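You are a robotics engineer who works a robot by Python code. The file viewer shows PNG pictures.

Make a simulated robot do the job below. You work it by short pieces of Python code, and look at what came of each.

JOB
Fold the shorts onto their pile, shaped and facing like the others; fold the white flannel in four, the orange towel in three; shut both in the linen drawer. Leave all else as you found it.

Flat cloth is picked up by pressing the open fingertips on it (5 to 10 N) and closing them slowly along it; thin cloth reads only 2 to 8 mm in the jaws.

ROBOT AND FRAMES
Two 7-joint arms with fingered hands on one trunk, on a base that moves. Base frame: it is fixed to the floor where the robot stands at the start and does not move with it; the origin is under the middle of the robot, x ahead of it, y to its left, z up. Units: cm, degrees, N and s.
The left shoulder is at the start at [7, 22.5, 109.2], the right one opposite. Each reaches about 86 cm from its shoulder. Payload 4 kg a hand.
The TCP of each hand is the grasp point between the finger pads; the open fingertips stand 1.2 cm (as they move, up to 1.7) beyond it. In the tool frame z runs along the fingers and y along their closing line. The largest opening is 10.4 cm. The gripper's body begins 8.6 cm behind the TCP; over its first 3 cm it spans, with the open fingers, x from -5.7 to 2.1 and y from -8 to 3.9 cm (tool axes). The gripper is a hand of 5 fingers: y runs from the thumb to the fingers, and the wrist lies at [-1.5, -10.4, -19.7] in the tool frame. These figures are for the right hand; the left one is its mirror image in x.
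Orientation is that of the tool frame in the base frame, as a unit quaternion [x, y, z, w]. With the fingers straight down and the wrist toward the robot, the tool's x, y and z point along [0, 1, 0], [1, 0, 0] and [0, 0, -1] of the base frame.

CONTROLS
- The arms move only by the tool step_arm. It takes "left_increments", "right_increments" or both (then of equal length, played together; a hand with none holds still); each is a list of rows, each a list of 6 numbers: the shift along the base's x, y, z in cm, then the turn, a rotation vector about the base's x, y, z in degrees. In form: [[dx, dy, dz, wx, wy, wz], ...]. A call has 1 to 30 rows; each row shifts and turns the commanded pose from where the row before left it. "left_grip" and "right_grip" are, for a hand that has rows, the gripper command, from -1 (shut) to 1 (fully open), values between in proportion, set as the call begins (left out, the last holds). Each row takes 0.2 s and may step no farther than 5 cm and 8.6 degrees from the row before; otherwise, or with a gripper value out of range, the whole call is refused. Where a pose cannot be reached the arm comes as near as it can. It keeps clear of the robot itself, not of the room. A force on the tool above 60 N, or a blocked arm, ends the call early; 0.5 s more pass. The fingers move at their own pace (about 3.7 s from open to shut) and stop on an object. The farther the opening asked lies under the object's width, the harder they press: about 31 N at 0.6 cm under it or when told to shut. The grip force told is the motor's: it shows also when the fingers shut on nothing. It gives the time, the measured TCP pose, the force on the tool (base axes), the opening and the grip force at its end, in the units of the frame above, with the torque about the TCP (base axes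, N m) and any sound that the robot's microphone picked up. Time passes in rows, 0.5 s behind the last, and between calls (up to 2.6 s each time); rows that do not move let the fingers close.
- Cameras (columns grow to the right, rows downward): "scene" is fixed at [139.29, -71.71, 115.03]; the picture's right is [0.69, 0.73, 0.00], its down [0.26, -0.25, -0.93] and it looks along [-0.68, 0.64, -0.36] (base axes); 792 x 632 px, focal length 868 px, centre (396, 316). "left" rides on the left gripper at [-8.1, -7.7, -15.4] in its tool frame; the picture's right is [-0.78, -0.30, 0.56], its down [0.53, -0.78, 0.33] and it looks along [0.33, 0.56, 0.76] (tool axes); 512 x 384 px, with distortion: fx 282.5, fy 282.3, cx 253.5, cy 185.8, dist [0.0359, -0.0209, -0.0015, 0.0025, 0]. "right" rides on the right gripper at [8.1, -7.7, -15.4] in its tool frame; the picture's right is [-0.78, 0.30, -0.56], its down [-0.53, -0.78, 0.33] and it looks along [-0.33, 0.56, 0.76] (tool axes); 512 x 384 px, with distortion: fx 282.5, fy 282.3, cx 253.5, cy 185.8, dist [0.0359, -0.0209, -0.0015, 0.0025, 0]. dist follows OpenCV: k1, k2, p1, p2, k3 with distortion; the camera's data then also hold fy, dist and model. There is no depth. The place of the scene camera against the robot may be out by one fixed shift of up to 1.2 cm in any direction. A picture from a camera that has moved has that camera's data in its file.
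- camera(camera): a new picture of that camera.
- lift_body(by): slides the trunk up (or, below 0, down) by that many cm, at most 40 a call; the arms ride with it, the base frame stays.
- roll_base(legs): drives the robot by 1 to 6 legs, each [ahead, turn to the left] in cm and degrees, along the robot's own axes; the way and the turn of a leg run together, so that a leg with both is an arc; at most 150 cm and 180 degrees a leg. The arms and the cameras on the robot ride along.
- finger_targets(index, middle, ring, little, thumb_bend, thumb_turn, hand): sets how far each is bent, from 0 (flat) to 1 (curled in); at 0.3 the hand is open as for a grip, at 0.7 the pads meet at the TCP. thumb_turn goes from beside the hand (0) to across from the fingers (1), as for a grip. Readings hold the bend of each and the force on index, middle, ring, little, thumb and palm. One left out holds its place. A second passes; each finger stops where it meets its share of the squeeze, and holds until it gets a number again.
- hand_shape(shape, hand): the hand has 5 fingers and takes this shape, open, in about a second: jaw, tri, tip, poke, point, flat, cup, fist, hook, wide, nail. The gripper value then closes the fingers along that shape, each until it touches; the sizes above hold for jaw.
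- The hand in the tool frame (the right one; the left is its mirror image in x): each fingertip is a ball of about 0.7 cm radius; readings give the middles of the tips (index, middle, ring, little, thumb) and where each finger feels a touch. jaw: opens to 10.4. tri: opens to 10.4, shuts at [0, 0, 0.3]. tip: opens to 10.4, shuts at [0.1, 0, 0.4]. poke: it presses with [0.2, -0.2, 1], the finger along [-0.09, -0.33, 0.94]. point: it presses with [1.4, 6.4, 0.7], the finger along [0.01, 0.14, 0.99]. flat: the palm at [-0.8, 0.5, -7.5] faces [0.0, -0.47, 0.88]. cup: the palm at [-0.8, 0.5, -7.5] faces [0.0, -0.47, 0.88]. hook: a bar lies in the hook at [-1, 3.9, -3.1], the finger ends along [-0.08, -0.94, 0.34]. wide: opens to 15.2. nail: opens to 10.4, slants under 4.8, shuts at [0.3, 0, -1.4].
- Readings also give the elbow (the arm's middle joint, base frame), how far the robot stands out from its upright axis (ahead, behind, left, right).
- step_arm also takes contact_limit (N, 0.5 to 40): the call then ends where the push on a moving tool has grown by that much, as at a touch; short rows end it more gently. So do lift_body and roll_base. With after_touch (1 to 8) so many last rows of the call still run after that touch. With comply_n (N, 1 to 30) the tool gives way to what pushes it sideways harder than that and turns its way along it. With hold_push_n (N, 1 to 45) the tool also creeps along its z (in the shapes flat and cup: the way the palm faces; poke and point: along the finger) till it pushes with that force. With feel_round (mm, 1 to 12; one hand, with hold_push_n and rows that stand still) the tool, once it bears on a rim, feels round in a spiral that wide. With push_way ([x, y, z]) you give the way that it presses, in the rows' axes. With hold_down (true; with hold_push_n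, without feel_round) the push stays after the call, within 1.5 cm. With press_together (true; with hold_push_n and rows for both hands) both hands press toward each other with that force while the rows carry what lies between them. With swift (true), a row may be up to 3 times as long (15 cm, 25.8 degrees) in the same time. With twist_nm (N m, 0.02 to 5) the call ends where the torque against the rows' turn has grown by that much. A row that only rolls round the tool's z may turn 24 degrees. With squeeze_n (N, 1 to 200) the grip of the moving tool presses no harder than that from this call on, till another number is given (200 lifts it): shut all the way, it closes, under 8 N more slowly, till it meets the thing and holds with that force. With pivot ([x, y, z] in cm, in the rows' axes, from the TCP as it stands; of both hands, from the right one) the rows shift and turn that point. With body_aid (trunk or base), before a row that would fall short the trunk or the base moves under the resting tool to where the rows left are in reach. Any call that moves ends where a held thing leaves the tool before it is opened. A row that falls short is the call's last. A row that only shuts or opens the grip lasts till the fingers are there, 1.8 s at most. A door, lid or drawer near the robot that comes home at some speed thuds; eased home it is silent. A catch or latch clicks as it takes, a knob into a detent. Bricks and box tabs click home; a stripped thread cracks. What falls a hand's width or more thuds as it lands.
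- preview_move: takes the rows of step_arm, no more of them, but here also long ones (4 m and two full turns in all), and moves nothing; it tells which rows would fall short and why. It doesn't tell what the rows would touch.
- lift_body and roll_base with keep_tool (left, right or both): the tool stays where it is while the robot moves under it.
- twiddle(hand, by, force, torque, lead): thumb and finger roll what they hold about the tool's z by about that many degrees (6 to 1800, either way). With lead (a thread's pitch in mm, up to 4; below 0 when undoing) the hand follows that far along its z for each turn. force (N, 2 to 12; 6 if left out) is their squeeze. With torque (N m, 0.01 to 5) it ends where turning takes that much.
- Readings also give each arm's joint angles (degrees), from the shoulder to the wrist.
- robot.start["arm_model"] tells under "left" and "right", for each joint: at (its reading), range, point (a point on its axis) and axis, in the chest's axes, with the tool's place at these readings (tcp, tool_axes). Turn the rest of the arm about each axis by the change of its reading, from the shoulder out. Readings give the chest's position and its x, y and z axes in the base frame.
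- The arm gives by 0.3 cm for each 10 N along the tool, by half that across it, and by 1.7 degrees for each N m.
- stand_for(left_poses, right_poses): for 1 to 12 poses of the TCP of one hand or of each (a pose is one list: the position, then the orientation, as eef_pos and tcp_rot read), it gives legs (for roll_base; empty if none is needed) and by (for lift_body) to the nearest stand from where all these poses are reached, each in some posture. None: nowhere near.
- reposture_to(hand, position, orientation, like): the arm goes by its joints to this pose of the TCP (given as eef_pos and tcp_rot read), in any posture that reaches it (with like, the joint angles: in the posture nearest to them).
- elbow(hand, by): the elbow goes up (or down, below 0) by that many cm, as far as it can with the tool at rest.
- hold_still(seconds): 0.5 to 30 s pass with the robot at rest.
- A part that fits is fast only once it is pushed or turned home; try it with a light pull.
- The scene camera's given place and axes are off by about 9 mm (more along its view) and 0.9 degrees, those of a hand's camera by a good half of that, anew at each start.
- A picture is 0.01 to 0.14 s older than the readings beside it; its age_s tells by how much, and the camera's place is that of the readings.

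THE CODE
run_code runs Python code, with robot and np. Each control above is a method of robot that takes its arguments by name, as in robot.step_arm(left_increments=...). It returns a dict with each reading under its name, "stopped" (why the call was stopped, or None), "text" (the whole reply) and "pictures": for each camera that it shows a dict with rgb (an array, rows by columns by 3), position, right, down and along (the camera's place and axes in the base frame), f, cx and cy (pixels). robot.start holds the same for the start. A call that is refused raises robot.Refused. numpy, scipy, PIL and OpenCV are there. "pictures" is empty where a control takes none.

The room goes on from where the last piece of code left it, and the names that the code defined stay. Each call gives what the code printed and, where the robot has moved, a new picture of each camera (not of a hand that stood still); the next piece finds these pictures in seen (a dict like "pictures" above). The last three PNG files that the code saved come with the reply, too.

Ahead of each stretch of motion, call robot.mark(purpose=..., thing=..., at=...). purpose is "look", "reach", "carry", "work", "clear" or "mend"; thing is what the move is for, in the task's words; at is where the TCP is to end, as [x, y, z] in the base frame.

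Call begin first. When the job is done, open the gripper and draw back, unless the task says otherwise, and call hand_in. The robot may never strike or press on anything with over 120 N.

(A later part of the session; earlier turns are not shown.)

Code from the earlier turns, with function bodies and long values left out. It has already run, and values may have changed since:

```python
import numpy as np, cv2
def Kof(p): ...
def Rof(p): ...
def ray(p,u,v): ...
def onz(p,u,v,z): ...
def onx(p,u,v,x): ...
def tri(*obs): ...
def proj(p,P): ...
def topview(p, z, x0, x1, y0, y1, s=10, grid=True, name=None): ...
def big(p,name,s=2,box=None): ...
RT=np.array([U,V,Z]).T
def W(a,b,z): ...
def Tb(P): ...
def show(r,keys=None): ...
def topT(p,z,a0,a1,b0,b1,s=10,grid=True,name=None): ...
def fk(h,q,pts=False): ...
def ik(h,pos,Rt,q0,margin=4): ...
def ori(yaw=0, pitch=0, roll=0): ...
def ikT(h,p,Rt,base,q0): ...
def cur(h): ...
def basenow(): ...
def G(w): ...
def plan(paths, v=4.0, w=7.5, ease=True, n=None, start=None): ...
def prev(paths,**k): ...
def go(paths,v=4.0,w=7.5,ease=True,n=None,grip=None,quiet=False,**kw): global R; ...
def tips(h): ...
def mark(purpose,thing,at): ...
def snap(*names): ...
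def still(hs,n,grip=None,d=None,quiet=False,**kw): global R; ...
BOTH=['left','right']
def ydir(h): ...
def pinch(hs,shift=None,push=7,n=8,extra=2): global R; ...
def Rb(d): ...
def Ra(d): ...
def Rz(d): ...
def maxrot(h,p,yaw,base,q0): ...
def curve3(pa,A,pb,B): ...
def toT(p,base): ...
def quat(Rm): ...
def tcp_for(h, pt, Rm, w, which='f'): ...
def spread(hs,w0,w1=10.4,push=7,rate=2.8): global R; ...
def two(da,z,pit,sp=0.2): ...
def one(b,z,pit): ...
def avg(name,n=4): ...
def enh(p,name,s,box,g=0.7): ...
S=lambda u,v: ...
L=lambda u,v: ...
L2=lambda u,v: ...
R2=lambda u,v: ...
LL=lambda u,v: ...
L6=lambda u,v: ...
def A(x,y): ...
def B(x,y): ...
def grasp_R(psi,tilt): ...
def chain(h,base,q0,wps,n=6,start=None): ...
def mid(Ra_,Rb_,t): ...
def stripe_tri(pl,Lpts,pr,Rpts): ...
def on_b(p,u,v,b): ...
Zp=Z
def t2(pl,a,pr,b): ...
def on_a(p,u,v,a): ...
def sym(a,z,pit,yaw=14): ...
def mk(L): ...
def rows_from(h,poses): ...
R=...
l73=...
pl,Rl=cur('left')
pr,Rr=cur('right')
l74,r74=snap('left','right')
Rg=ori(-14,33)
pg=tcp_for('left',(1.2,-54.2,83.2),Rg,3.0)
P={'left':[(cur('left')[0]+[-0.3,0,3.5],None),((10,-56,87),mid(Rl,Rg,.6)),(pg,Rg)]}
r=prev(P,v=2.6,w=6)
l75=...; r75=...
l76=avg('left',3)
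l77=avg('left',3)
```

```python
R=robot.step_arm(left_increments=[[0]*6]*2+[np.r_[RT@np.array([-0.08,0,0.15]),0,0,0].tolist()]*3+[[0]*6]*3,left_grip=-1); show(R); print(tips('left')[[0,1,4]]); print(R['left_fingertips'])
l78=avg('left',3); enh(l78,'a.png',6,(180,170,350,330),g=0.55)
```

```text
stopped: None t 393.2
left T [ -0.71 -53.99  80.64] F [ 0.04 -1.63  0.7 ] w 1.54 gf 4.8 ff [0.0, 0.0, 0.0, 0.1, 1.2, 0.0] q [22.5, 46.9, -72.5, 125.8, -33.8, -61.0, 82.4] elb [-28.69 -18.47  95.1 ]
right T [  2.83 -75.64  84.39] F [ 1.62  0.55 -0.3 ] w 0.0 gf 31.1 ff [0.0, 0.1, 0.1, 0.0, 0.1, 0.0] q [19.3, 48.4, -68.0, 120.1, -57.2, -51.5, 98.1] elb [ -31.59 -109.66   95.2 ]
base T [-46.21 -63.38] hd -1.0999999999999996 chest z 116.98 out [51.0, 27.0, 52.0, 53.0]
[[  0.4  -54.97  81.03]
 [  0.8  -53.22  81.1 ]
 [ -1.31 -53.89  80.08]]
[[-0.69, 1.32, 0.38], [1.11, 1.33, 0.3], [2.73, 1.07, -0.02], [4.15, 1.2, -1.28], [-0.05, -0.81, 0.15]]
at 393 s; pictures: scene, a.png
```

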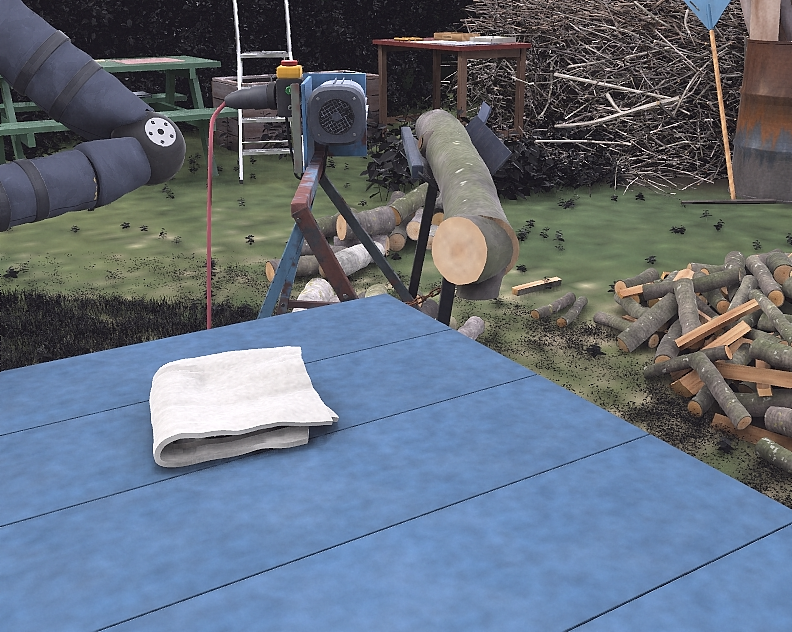

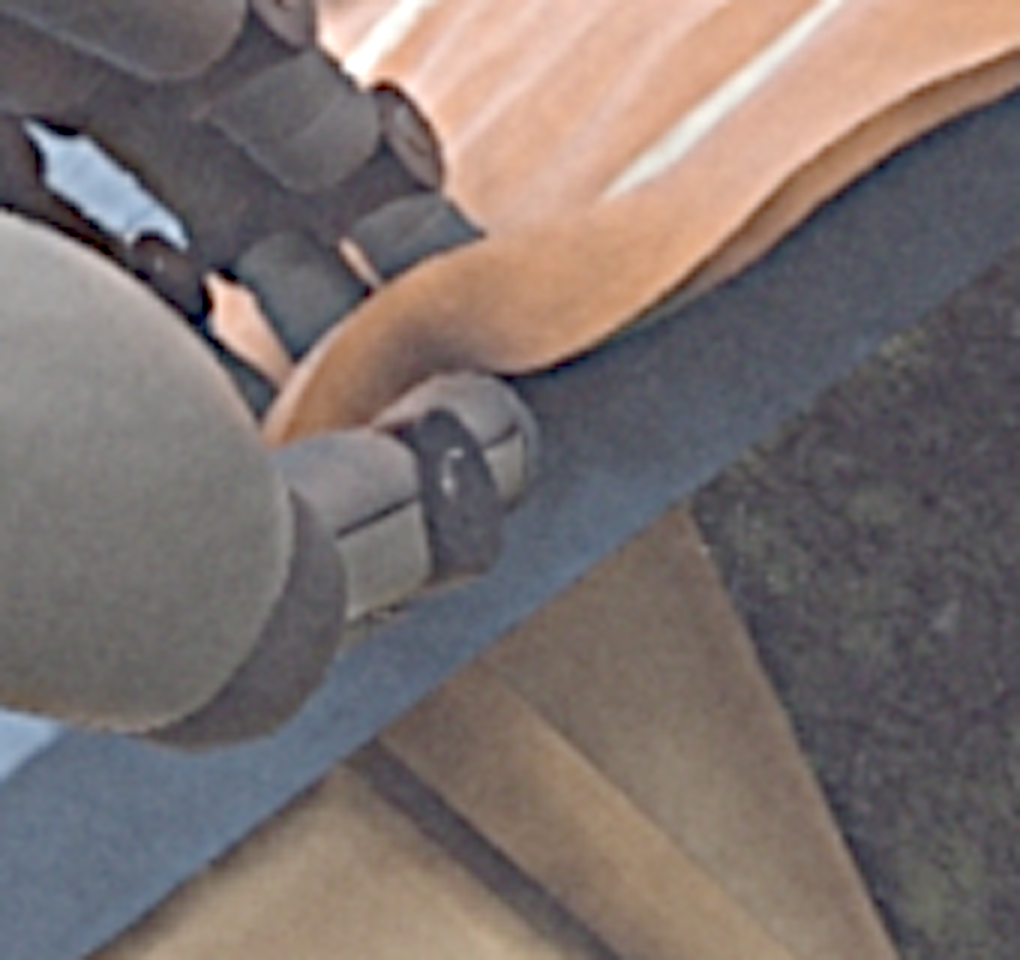

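```python
R=robot.step_arm(left_increments=[np.r_[RT@np.array([-0.17,0,0.2]),0,0,0].tolist()]*4+[[0]*6]*4,left_grip=-1); show(R); print(tips('left')[[0,1,4]]); print(R['left_fingertips'])
l79=avg('left',3); enh(l79,'a.png',6,(180,170,350,330),g=0.55)
```

```text
stopped: None t 395.1
left T [ -1.39 -53.93  81.33] F [ 1.02  0.01 -0.4 ] w 0.79 gf 14.1 ff [0.1, 0.0, 0.0, 0.0, 0.1, 0.0] q [22.0, 47.4, -72.4, 127.8, -33.7, -62.3, 81.7] elb [-28.95 -18.22  95.2 ]
right T [  2.85 -75.64  84.36] F [ 1.62  0.55 -0.4 ] w 0.0 gf 31.3 ff [0.0, 0.0, 0.0, 0.0, 0.1, 0.0] q [19.3, 48.3, -68.0, 120.1, -57.2, -51.5, 98.1] elb [ -31.59 -109.66   95.2 ]
base T [-46.22 -63.39] hd -1.0999999999999996 chest z 116.98 out [51.0, 27.0, 53.0, 53.0]
[[ -0.32 -54.73  81.65]
 [ -0.07 -53.2   81.66]
 [ -1.75 -53.94  80.95]]
[[-0.52, 1.21, 0.39], [1.02, 1.11, 0.32], [2.77, 0.77, -0.02], [4.28, 0.94, -1.27], [-0.1, -0.5, 0.13]]
at 395 s; pictures: scene, left, a.png
```

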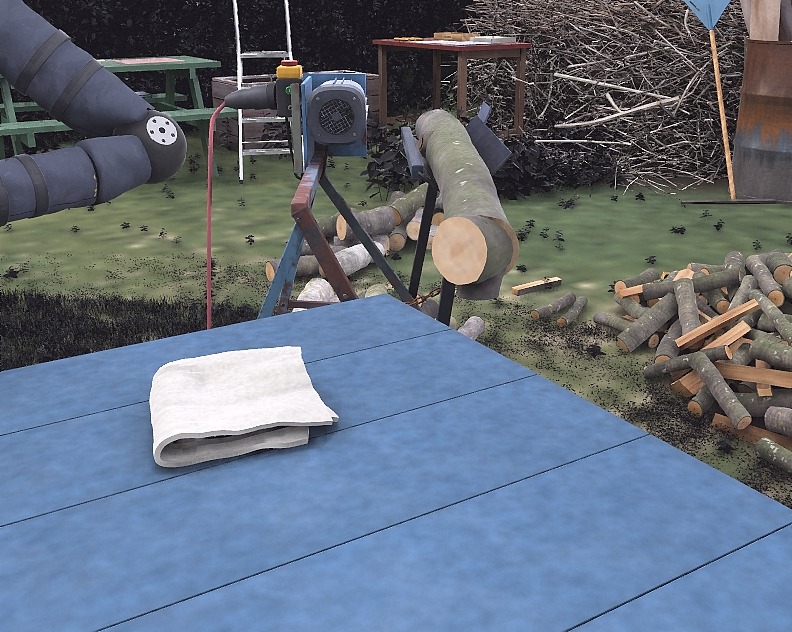

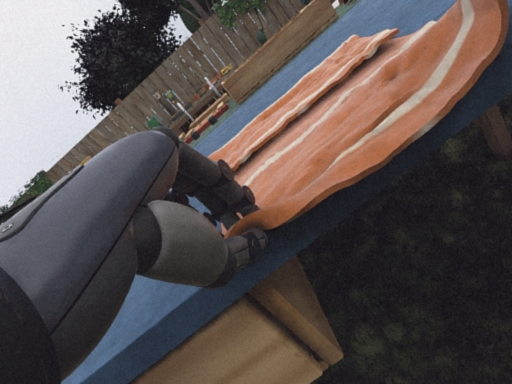

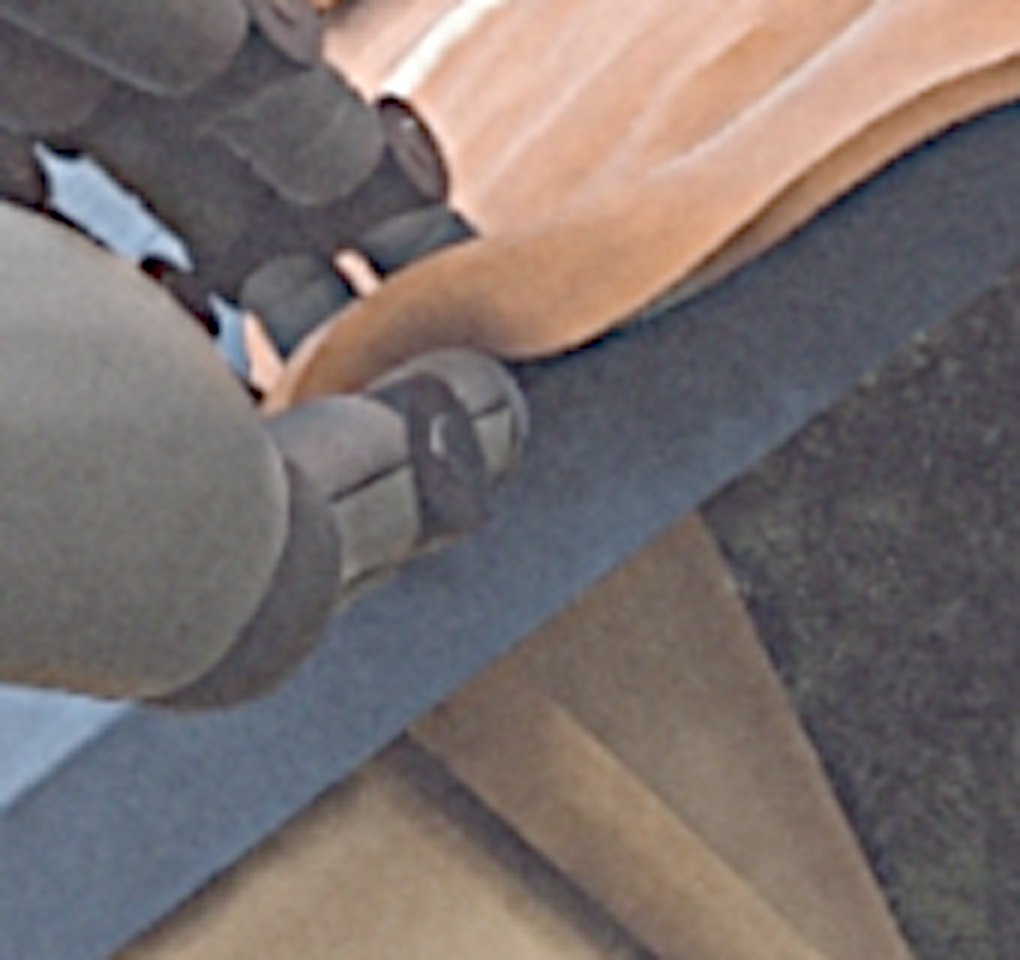

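```python
still(['left'],6,grip={'left':0}); print(R['left_fingertips'])
l80=avg('left',3); r80=avg('right',3)
big(l80,'a.png',2); 
topT(l74,81.2,5,35,-75,-47,s=20,name='b.png'); topT(l73,81.2,2,32,-75,-47,s=20,name='c.png')
print('apex R',[Zp(l75,726,84,z) for z in (81.8,82.3,82.8)],'apex L',[Zp(r75,193,198,z) for z in (81.8,82.3,82.8)])
print('flap R corner',[on_b(l75,813/2,82/2,b).round(1) for b in (-77,-78,-79)])
print('apex l74',[Zp(l74,u/1.5*2,v/1.5*2,81.8) for u,v in [(352,237),(450,135),(540,60),(605,5)]])
print('flap edge l74',[Zp(l74,u/1.5*2,v/1.5*2,81.0) for u,v in [(345,572),(445,443),(560,375),(765,258)]])
```

```text
stopped: None t 396.4
left T [ -1.38 -53.92  81.33] F [ 0.68  0.15 -0.4 ] w 0.79 gf 14.0 ff [0.1, 0.0, 0.0, 0.0, 0.0, 0.0] q [22.0, 47.4, -72.4, 127.8, -33.7, -62.2, 81.7] elb [-28.95 -18.22  95.2 ]
right T [  2.85 -75.63  84.36] F [ 1.5   0.63 -0.4 ] w 0.0 gf 31.2 ff [0.0, 0.1, 0.1, 0.0, 0.0, 0.0] q [19.3, 48.3, -68.0, 120.1, -57.2, -51.5, 98.1] elb [ -31.59 -109.66   95.2 ]
base T [-46.22 -63.39] hd -1.0999999999999996 chest z 116.98 out [51.0, 27.0, 53.0, 53.0]
[[-0.52, 1.21, 0.39], [1.02, 1.11, 0.32], [2.74, 0.7, -0.03], [4.3, 0.86, -1.21], [-0.1, -0.5, 0.13]]
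apex R [array([ 27.6, -79.3,  81.8]), array([ 25.3, -78.2,  82.3]), array([ 23. , -77.1,  82.8])] apex L [array([ 32.9, -47.6,  81.8]), array([ 29.2, -49.4,  82.3]), array([ 25.6, -51.2,  82.8])]
flap R corner [array([ 14.6, -77. ,  81.7]), array([ 16.3, -78. ,  81.1]), array([ 17.9, -79. ,  80.6])]
apex l74 [array([ 28.2, -60.8,  81.8]), array([ 28. , -67.9,  81.8]), array([ 27. , -72.7,  81.8]), array([ 26.4, -75.8,  81.8])]
flap edge l74 [array([ 16.2, -51.9,  81. ]), array([ 17.3, -58.5,  81. ]), array([ 16.4, -63.5,  81. ]), array([ 15.1, -70.3,  81. ])]
at 396 s; pictures: scene, a.png, b.png, c.png
```

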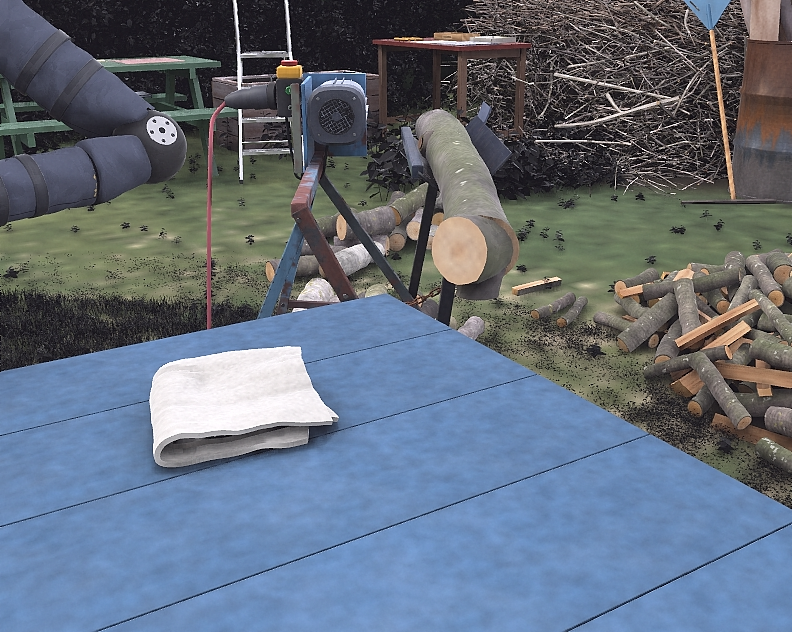

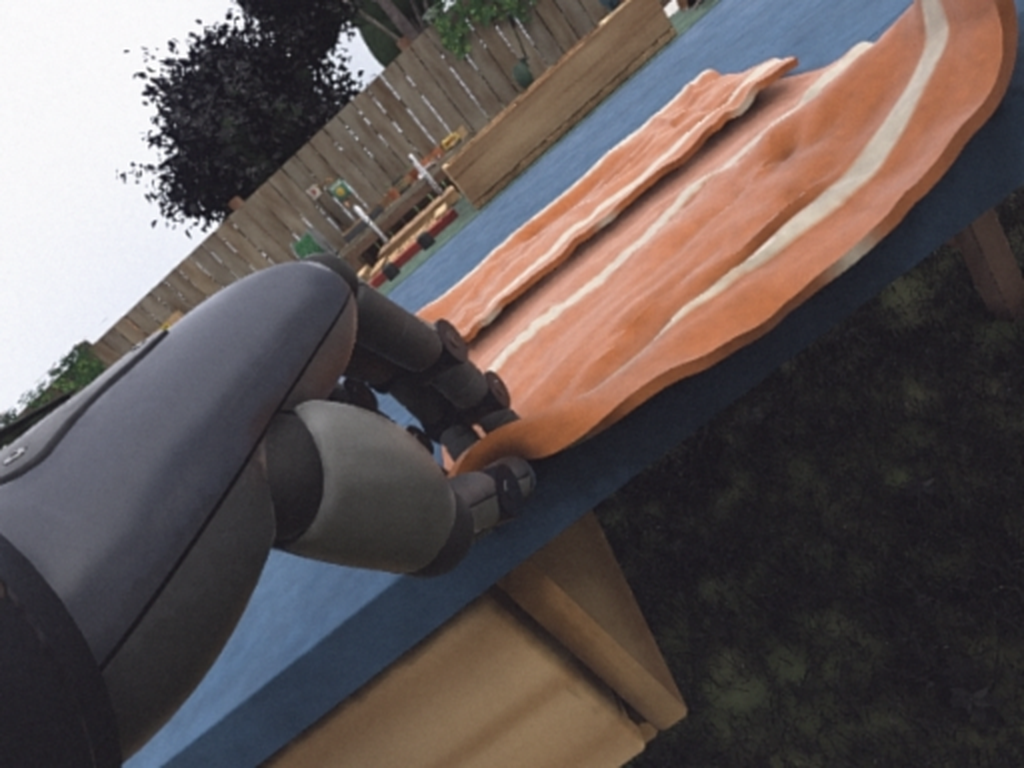

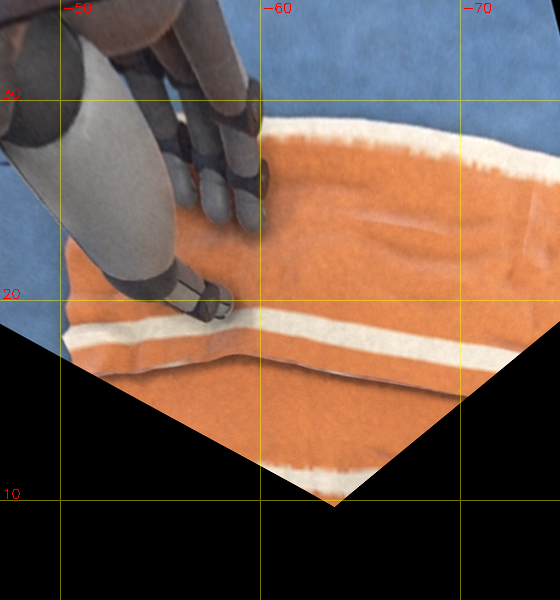

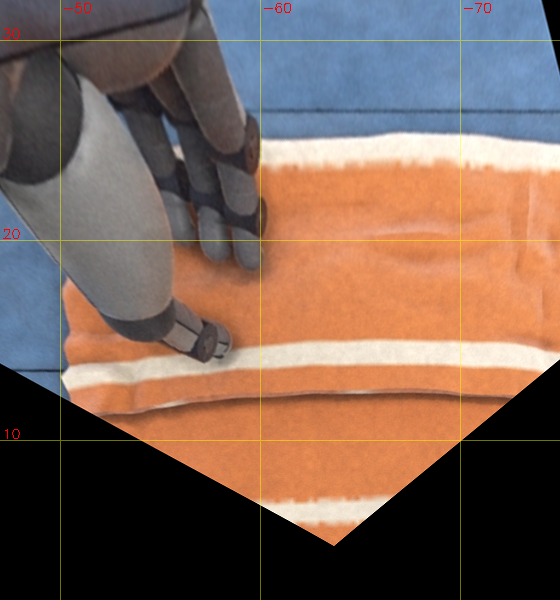

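```python
P={'left':[((2.5,-53.9,88),ori(-13,28,-4)),((9,-53.7,92),ori(-10,12,-9))],'right':[((4,-75.7,88.3),ori(13,34,4)),((8,-75.8,91),ori(10,12,9))]}
r=prev(P,v=2.0,w=6)
b2=(-35.2,-63.6,-1.1,117)
ql=chain('left',basenow(),R['left_joint angles'],P['left']); qr=chain('right',basenow(),R['right_joint angles'],P['right'])
chain('left',b2,ql,[((26,-53.5,85),ori(-5,-35,-12)),((30,-53.5,85),ori(-5,-35,-12))],start=(np.array([20,-53.9,92]),ori(-10,12,-9)))
chain('right',b2,qr,[((23,-76,85),ori(5,-35,12)),((28,-76,85),ori(5,-35,12))],start=(np.array([19,-76,91]),ori(10,12,9)))
if 'every row is in reach' in r['text']:
    mark('work','orange towel',(23,-76,85)); go(P,v=2.0,w=6)
    l81,r81=snap('left','right'); big(l81,'a.png',2); big(r81,'b.png',2)
```

```text
10 rows: every row is in reach
left fingertips at the last pose, as now bent (base frame): [[66.4, -61.0, 91.9], [66.9, -59.5, 91.8], [67.1, -57.8, 91.7], [67.8, -56.2, 92.7], [64.9, -59.9, 91.8]]
right fingertips at the last pose, as now bent (base frame): [[59.9, -80.7, 90.8], [59.6, -82.3, 90.5], [59.7, -84.0, 90.6], [59.7, -85.8, 91.6], [58.6, -81.2, 90.7]]
left [  2.5 -53.9  88. ] [ 35.  49. -67. 132.  -8. -64.  74.] err 0.0 jump 4 elb [-25. -18.  99.]
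left [  9.  -53.7  92. ] [ 53.  44. -62. 119.  31. -68.  62.] err 0.0 jump 7 elb [-18. -20. 103.]
right [  4.  -75.7  88.3] [ 35.  52. -69. 129. -16. -55.  79.] err 0.0 jump 7 elb [ -27. -111.  100.]
right [  8.  -75.8  91. ] [ 56.  48. -67. 119.  31. -63.  63.] err 0.0 jump 9 elb [ -20. -110.  104.]
left [ 26.  -53.5  85. ] [ 66.  19. -61.  58.  68. -87.  35.] err 0.0 jump 15 elb [  2. -33. 105.]
left [ 30.  -53.5  85. ] [ 72.  11. -61.  38.  68. -85.  25.] err 0.0 jump 4 elb [  4. -37. 108.]
right [ 23. -76.  85.] [ 67.  24. -67.  67.  73. -86.  39.] err 0.0 jump 12 elb [ -0. -98. 106.]
right [ 28. -76.  85.] [ 72.  15. -67.  46.  73. -84.  28.] err 0.0 jump 4 elb [  2. -93. 108.]
stopped: None t 399.0
left T [  9.05 -53.71  92.03] F [ 0.29 -1.37 -0.6 ] w 0.7 gf 13.9 ff [0.0, 0.1, 0.0, 0.0, 0.0, 0.0] q [53.0, 44.5, -61.9, 118.9, 30.2, -68.1, 62.0] elb [-18.12 -19.6  102.9 ]
right T [  7.95 -75.77  91.04] F [-0.87 -0.7   0.8 ] w 0.0 gf 30.9 ff [0.0, 0.0, 0.0, 0.1, 0.1, 0.1] q [54.9, 47.8, -66.1, 119.5, 31.5, -63.8, 62.9] elb [ -20.25 -109.61  104.2 ]
base T [-46.22 -63.38] hd -1.0999999999999996 chest z 117.03 out [60.0, 27.0, 52.0, 53.0]
at 399 s; pictures: scene, right, left, a.png, b.png
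```

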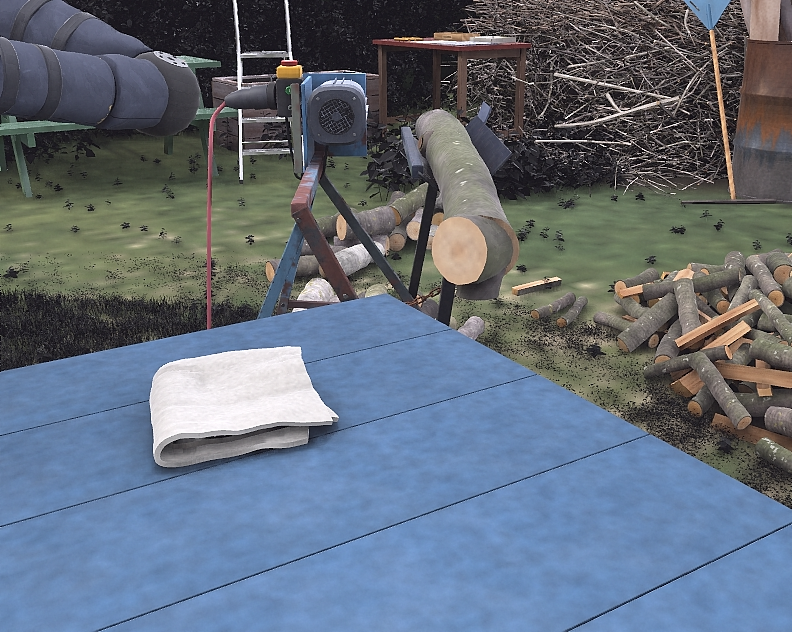

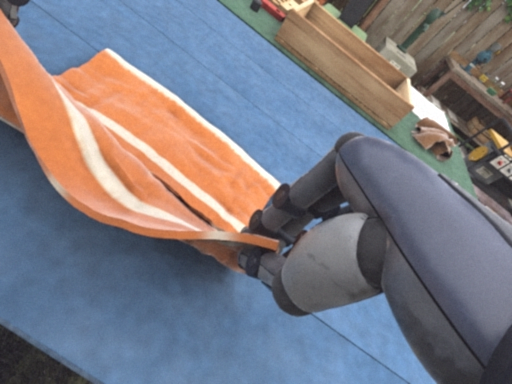

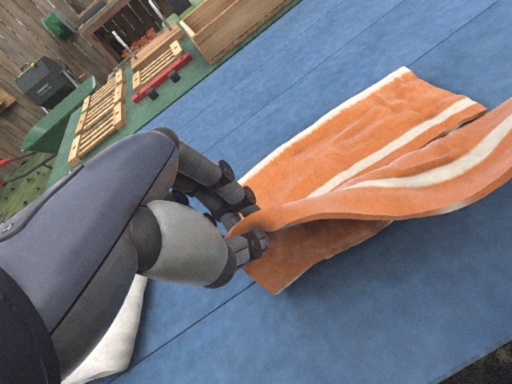

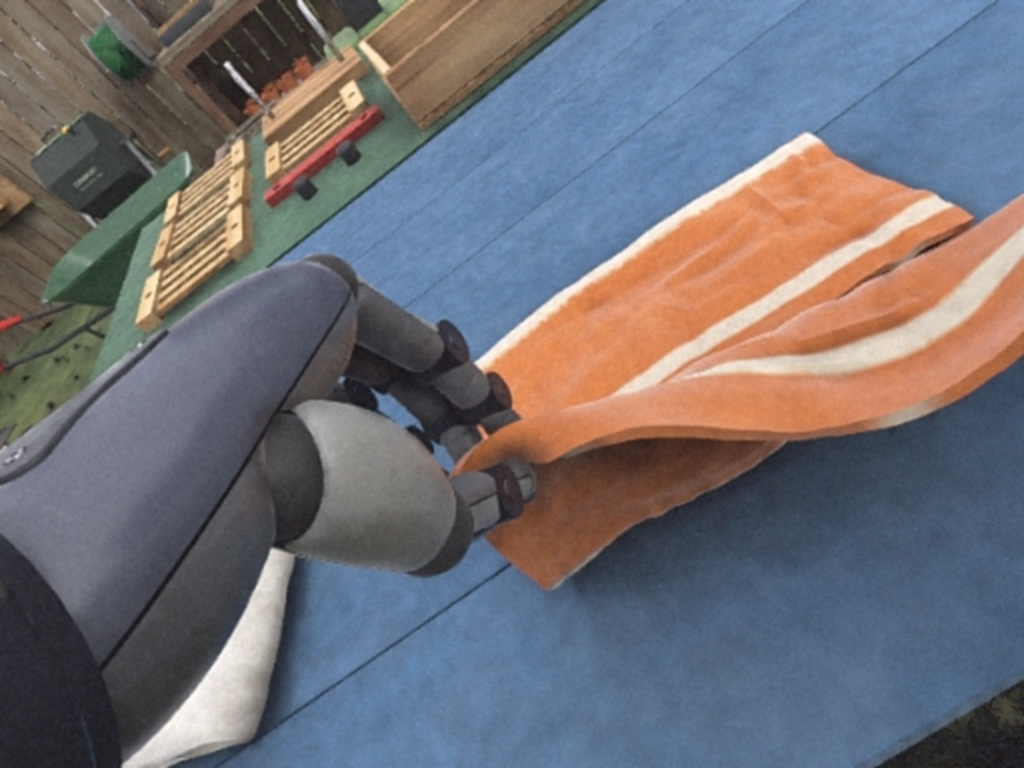

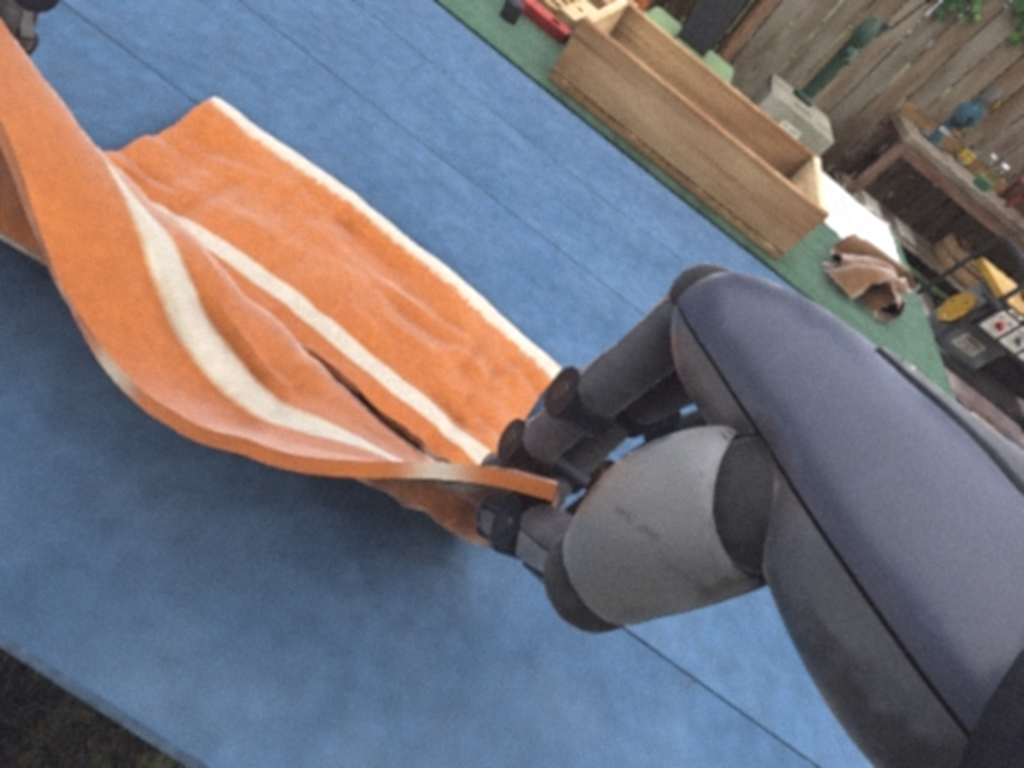

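```python
print('hem mid',t2(l81,(910,413),r81,(113,370)))
print('apex R',[Zp(l81,808,133,z) for z in (81.3,81.8,82.3)],'apex L',[Zp(r81,216,98,z) for z in (81.3,81.8,82.3)])
print('flap R corner',[Zp(l81,973,218,z) for z in (81.3,81.8)])
print('apex mid l',[Zp(l81,*q,81.6) for q in [(480,360),(560,292),(660,223),(740,173)]],'r',[Zp(r81,*q,81.6) for q in [(330,175),(440,260),(555,365)]])
print('left lift-off',[Zp(l81,548,590,z) for z in (80.5,81.5,82.5)])
print('bright R',on_b(r81,440/2,470/2,-74.3), 'R corner',on_b(r81,558/2,490/2,-77.5))
print(tips('right')[[0,1,4]],tips('left')[[0,1,4]])
```

```text
hem mid (array([  4.59, -64.4 ,  89.34]), 0.22)
apex R [array([ 26.8, -78.6,  81.3]), array([ 26.2, -78.2,  81.8]), array([ 25.6, -77.8,  82.3])] apex L [array([ 27.7, -49.5,  81.3]), array([ 27. , -49.9,  81.8]), array([ 26.4, -50.4,  82.3])]
flap R corner [array([ 14.5, -77.3,  81.3]), array([ 14.1, -76.9,  81.8])]
apex mid l [array([ 27.6, -52.8,  81.6]), array([ 28.4, -60.1,  81.6]), array([ 28. , -68.2,  81.6]), array([ 27.3, -73.9,  81.6])] r [array([ 28. , -58.1,  81.6]), array([ 27.7, -67.3,  81.6]), array([ 25.9, -77.8,  81.6])]
left lift-off [array([ 11.2, -50.1,  80.5]), array([ 10.7, -50.4,  81.5]), array([ 10.2, -50.6,  82.5])]
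bright R [ 10.41 -74.3   85.85] R corner [  8.67 -77.5   91.21]
[[  7.89 -75.1   90.85]
 [  7.95 -76.71  90.64]
 [  6.73 -75.75  90.76]] [[ 10.17 -54.61  91.98]
 [ 10.38 -52.98  91.8 ]
 [  8.52 -53.77  91.75]]
at 399 s; pictures: none, as the robot has not moved
```

```python
R=robot.roll_base(legs=[[11,0]]); show(R)
P={'left':[((23,-53.3,89.5),ori(-7,-18,-11)),((25.3,-53.2,85.3),ori(-5,-40,-12))],'right':[((21,-76.1,88.8),ori(7,-18,11)),((23,-76.2,85.3),ori(5,-40,12))]}
r=prev(P,v=1.6,w=6)
if 'every row is in reach' in r['text'] and not R['stopped']:
    go(P,v=1.6,w=6)
    l82=avg('left',2); r82=avg('right',2); big(l82,'a.png',2); big(r82,'b.png',2)
```

```text
stopped: None t 401.1
left T [ 19.82 -53.88  92.09] F [-0.42 -0.91 -0.2 ] w 0.7 gf 14.3 ff [0.1, 0.0, 0.1, 0.0, 0.0, 0.0] q [52.9, 44.5, -61.9, 119.0, 30.1, -68.1, 62.1] elb [ -7.25 -19.74 102.9 ]
right T [ 18.8  -75.94  91.03] F [ 0.01 -0.51  0.6 ] w 0.0 gf 31.5 ff [0.1, 0.0, 0.0, 0.0, 0.1, 0.1] q [54.7, 47.8, -66.1, 119.5, 31.2, -63.6, 62.9] elb [  -9.39 -109.75  104.1 ]
base T [-35.62 -63.67] hd -0.9000000000000004 chest z 117.04 out [60.0, 27.0, 52.0, 53.0]
11 rows: every row is in reach
left fingertips at the last pose, as now bent (base frame): [[82.1, -63.8, 84.2], [82.3, -62.1, 84.1], [82.5, -60.4, 84.3], [83.6, -58.9, 84.9], [81.0, -62.9, 85.4]]
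right fingertips at the last pose, as now bent (base frame): [[74.4, -84.3, 85.2], [73.9, -85.8, 85.2], [73.7, -87.5, 85.0], [74.3, -89.4, 85.4], [73.5, -84.6, 86.0]]
stopped: None t 403.8
left T [ 25.39 -53.22  85.2 ] F [ 1.07 -1.2   0.5 ] w 0.44 gf 13.9 ff [0.0, 0.0, 0.0, 0.1, 0.0, 0.1] q [68.2, 16.8, -62.0, 51.7, 70.5, -90.7, 33.0] elb [  2.31 -33.96 106.  ]
right T [ 23.09 -76.16  85.26] F [-1.71 -1.59  1.4 ] w 0.0 gf 31.2 ff [0.1, 0.1, 0.0, 0.0, 0.0, 0.1] q [68.4, 20.8, -66.8, 59.7, 74.3, -89.7, 36.0] elb [  0.73 -96.76 106.2 ]
base T [-35.62 -63.67] hd -0.9000000000000004 chest z 117.03 out [70.0, 27.0, 38.0, 40.0]
at 404 s; pictures: scene, right, left, a.png, b.png
```

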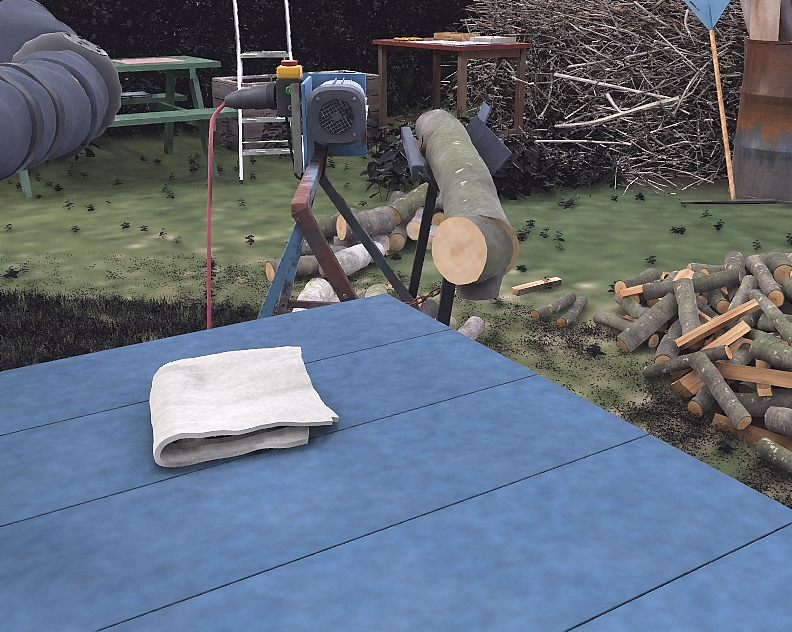

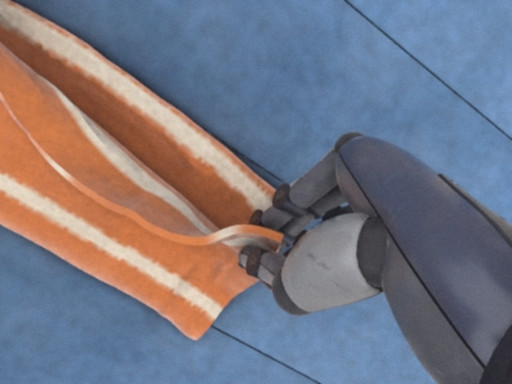

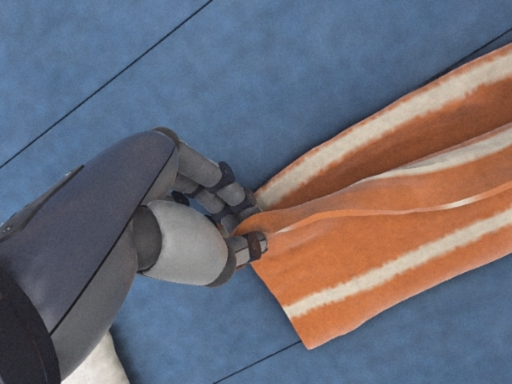

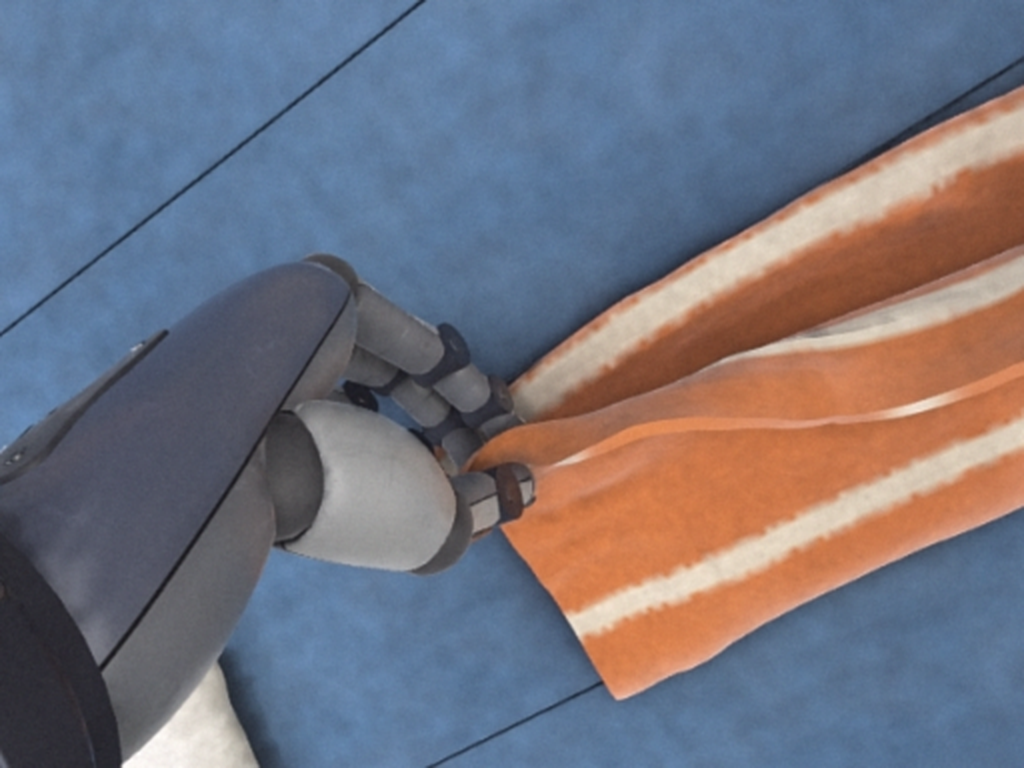

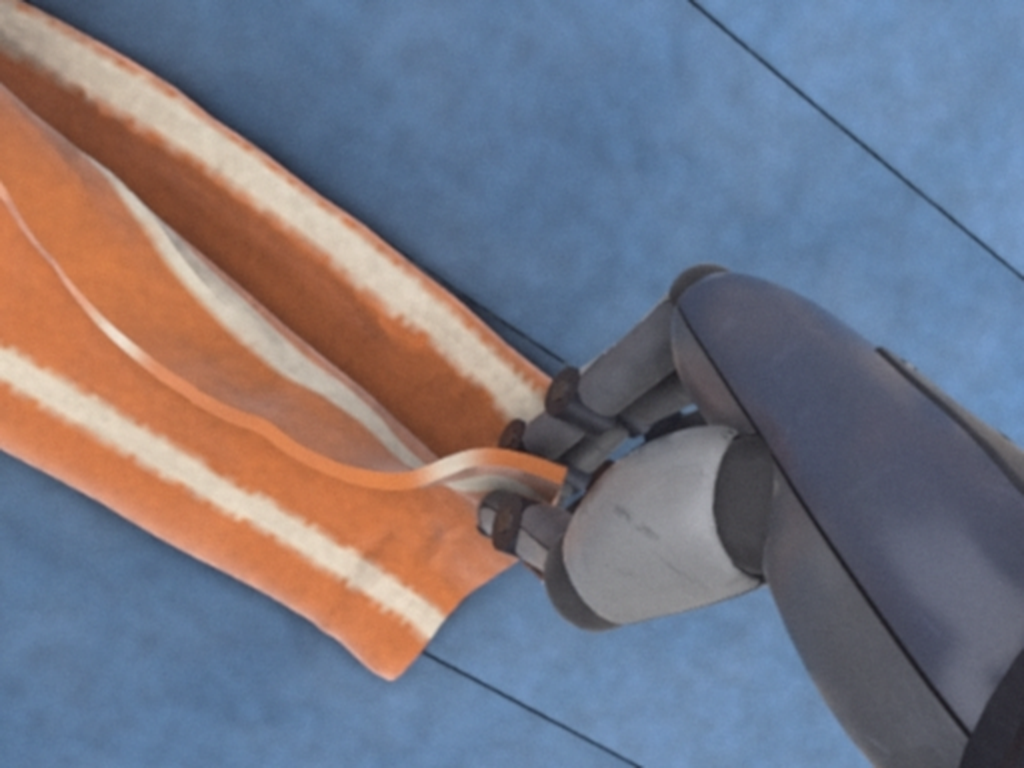

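```python
print('hem mid',t2(l82,(922,406),r82,(118,337)))
print('near apex L',[Zp(l82,617,697,z) for z in (81.5,82.3)],'R',[Zp(r82,393,681,z) for z in (81.5,82.3)])
print('near apex',[Zp(l82,*q,81.6) for q in [(750,632),(900,558),(1020,510)]],[Zp(r82,*q,81.6) for q in [(0,450),(150,533),(280,600)]])
print('far apex',[Zp(l82,*q,81.2) for q in [(512,383),(620,300),(800,197),(1020,90)]],[Zp(r82,*q,81.2) for q in [(30,3),(180,90),(400,250),(548,376)]])
print('s4 top',[Zp(l82,*q,82.8) for q in [(575,625),(800,535),(1020,437)]],[Zp(r82,*q,82.8) for q in [(0,360),(220,495),(437,628)]])
print('curl outer',[Zp(l82,*q,83.3) for q in [(620,405),(750,350),(900,298),(1020,246)]],[Zp(r82,*q,83.3) for q in [(0,85),(180,238),(370,398)]])
topT(l82,82,8,32,-80,-46,s=20,name='a.png'); topT(r82,82,8,32,-82,-50,s=20,name='b.png');
```

```text
hem mid (array([ 21.46, -64.48,  86.54]), 0.15)
near apex L [array([ 14.1, -50.8,  81.5]), array([ 14.7, -51. ,  82.3])] R [array([ 12.4, -78. ,  81.5]), array([ 12.9, -77.7,  82.3])]
near apex [array([ 14.2, -56.9,  81.6]), array([ 14.3, -63.1,  81.6]), array([ 13.9, -67.4,  81.6])] [array([ 13.7, -61.1,  81.6]), array([ 13.5, -66.8,  81.6]), array([ 13.4, -72.3,  81.6])]
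far apex [array([ 27.6, -54.3,  81.2]), array([ 28.1, -59.5,  81.2]), array([ 27.8, -66.6,  81.2]), array([ 26.9, -73.8,  81.2])] [array([ 27.6, -55.1,  81.2]), array([ 27.9, -60.1,  81.2]), array([ 27.5, -69. ,  81.2]), array([ 26.5, -76.4,  81.2])]
s4 top [array([ 18.5, -51.4,  82.8]), array([ 17.6, -60.3,  82.8]), array([ 17.2, -68. ,  82.8])] [array([ 17.3, -60.3,  82.8]), array([ 16.7, -68.4,  82.8]), array([ 16. , -77.9,  82.8])]
curl outer [array([ 25.1, -57.5,  83.3]), array([ 24.5, -62.1,  83.3]), array([ 23.5, -66.8,  83.3]), array([ 23. , -70.4,  83.3])] [array([ 25. , -56.9,  83.3]), array([ 23.9, -63.3,  83.3]), array([ 22.6, -71. ,  83.3])]
at 404 s; pictures: a.png, b.png
```

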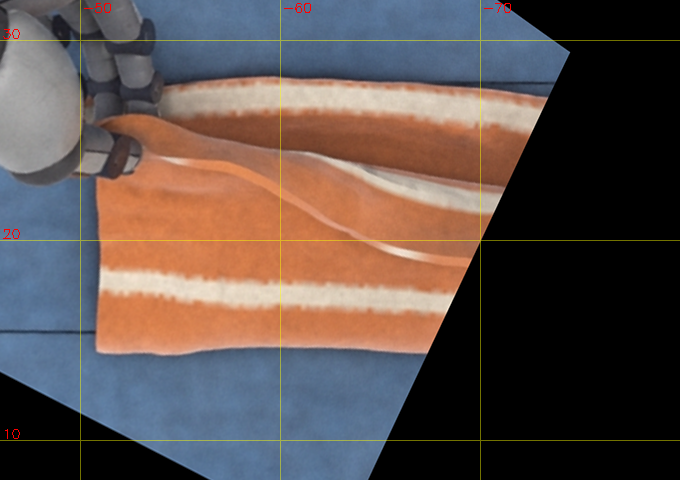

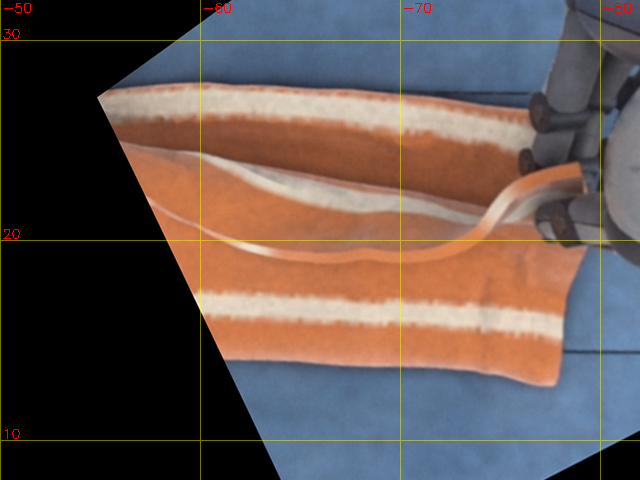

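```python
mark('mend','orange towel',(20.5,-76.3,85.3))
L=[((20,90),(18.5,89.3),-30),((13.8,92.8),(12.6,91.6),-25),((15,90.3),(13.8,89.4),-32),((19,87.8),(17.7,87.5),-40),((21.9,85.2),(20.5,85.2),-44)]
P={'left':[((l[0],-53.1,l[1]),ori(-5,p_,-12)) for l,r_,p_ in L],'right':[((r_[0],-76.3,r_[1]),ori(5,p_,12)) for l,r_,p_ in L]}
r=prev(P,v=1.8,w=6)
if 'every row is in reach' in r['text']:
    go(P,v=1.8,w=6)
    l83=avg('left',2); r83=avg('right',2); topT(l83,82,8,32,-80,-46,s=20,name='a.png'); topT(r83,82,8,32,-82,-50,s=20,name='b.png')
```

```text
16 rows: every row is in reach
left fingertips at the last pose, as now bent (base frame): [[78.5, -62.9, 84.3], [78.8, -61.2, 84.2], [78.9, -59.6, 84.5], [80.2, -58.0, 84.9], [77.6, -62.1, 85.5]]
right fingertips at the last pose, as now bent (base frame): [[71.9, -83.8, 85.1], [71.2, -85.4, 85.2], [71.1, -87.1, 84.9], [71.7, -89.0, 85.3], [71.1, -84.2, 86.0]]
stopped: None t 407.7
left T [ 21.91 -53.11  85.28] F [ 0.49  0.1  -0.8 ] w 0.44 gf 14.1 ff [0.1, 0.1, 0.1, 0.1, 0.0, 0.0] q [66.1, 20.3, -62.7, 60.1, 72.9, -94.5, 38.1] elb [  1.48 -31.99 105.1 ]
right T [ 20.43 -76.29  85.25] F [-2.04 -0.02  0.7 ] w 0.0 gf 31.0 ff [0.0, 0.0, 0.0, 0.0, 0.1, 0.0] q [67.7, 22.8, -67.9, 63.3, 77.7, -92.4, 38.4] elb [  0.24 -97.79 105.9 ]
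base T [-35.62 -63.67] hd -0.9000000000000004 chest z 117.05 out [69.0, 27.0, 40.0, 42.0]
at 408 s; pictures: scene, right, left, a.png, b.png
```

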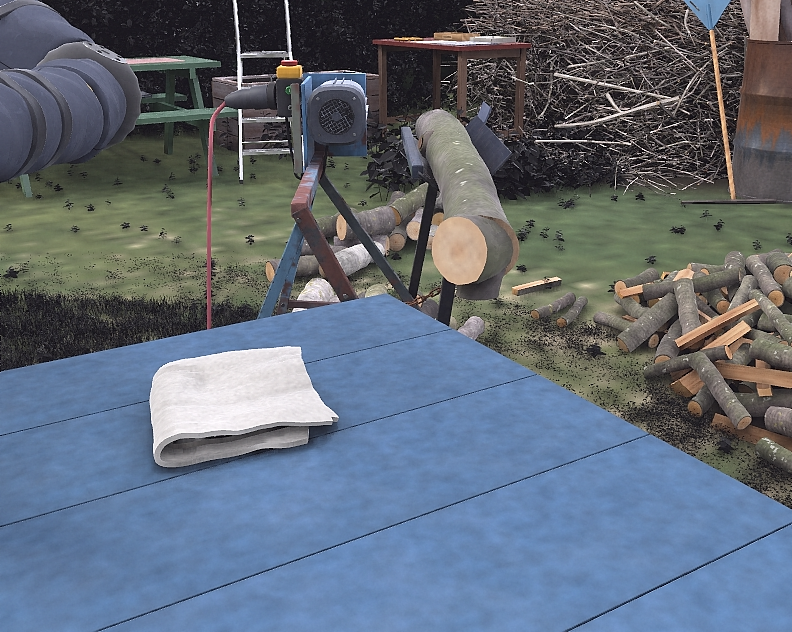

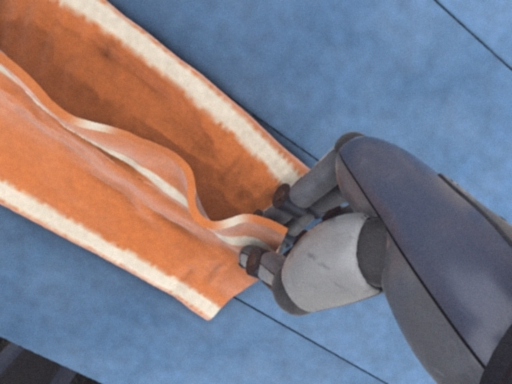

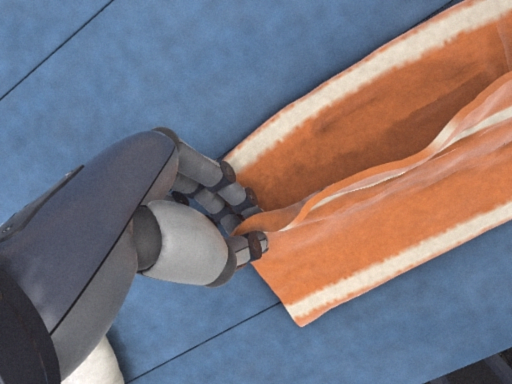

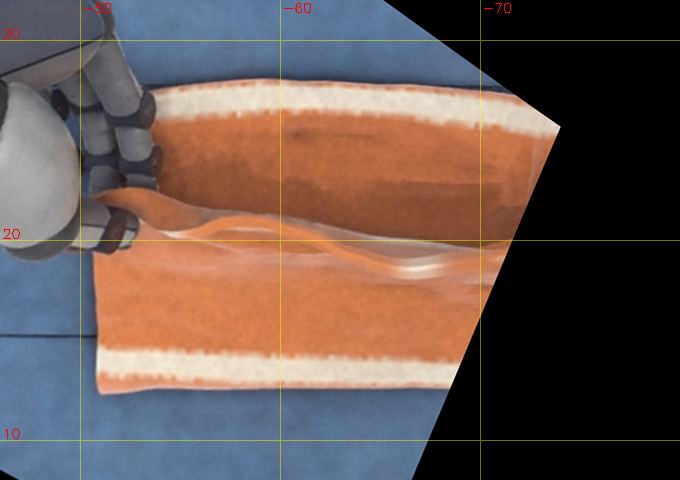

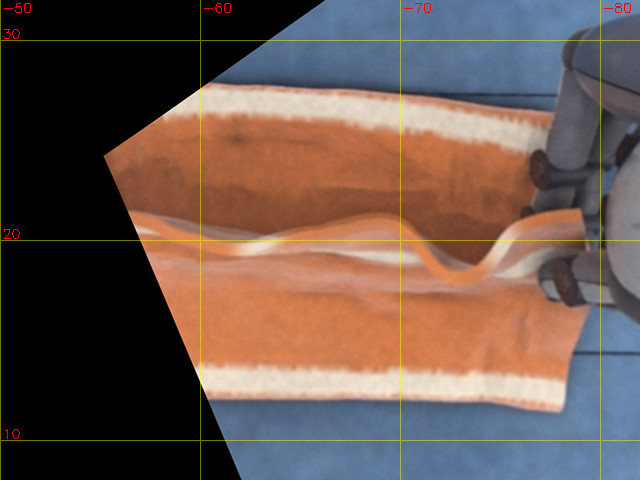

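```python
pl,Rl=cur('left'); pr,Rr=cur('right')
mark('work','orange towel',pr+[2,0,-0.5])
go({'left':[(pl+[2.0,0,-0.5],ori(-5,-48,-12))],'right':[(pr+[2.0,0,-0.5],ori(5,-48,12))]},v=0.8,ease=False,quiet=True)
mark('clear','orange towel',pr+[3,0,0])
still(BOTH,8,grip={'left':4.4,'right':4.4},d={'left':(0.6,0,0.55),'right':(0.6,0,0.55)})
print(tips('left')[[0,1,4]],tips('right')[[0,1,4]])
l84=avg('left',2); r84=avg('right',2); big(l84,'a.png',2); big(r84,'b.png',2)
```

```text
stopped: None t 411.5
left T [ 24.53 -53.16  85.27] F [ 1.48 -0.71 -0.8 ] w 4.27 gf 0.0 ff [0.0, 0.0, 0.0, 0.0, 0.0, 0.0] q [70.8, 11.7, -63.3, 40.1, 73.2, -95.8, 28.4] elb [  3.23 -36.83 107.1 ]
right T [ 23.02 -76.37  85.24] F [-2.74 -2.52  0.6 ] w 4.44 gf 0.2 ff [0.0, 0.0, 0.0, 0.0, 0.0, 0.1] q [71.1, 15.1, -68.3, 45.9, 78.2, -94.6, 30.2] elb [  1.99 -93.53 107.3 ]
base T [-35.62 -63.67] hd -0.9000000000000004 chest z 117.05 out [73.0, 27.0, 35.0, 37.0]
[[ 26.23 -54.    82.96]
 [ 26.06 -52.25  82.75]
 [ 22.22 -53.01  87.41]] [[ 24.64 -75.51  82.92]
 [ 24.59 -77.22  82.64]
 [ 20.73 -76.49  87.24]]
at 412 s; pictures: scene, right, left, a.png, b.png
```

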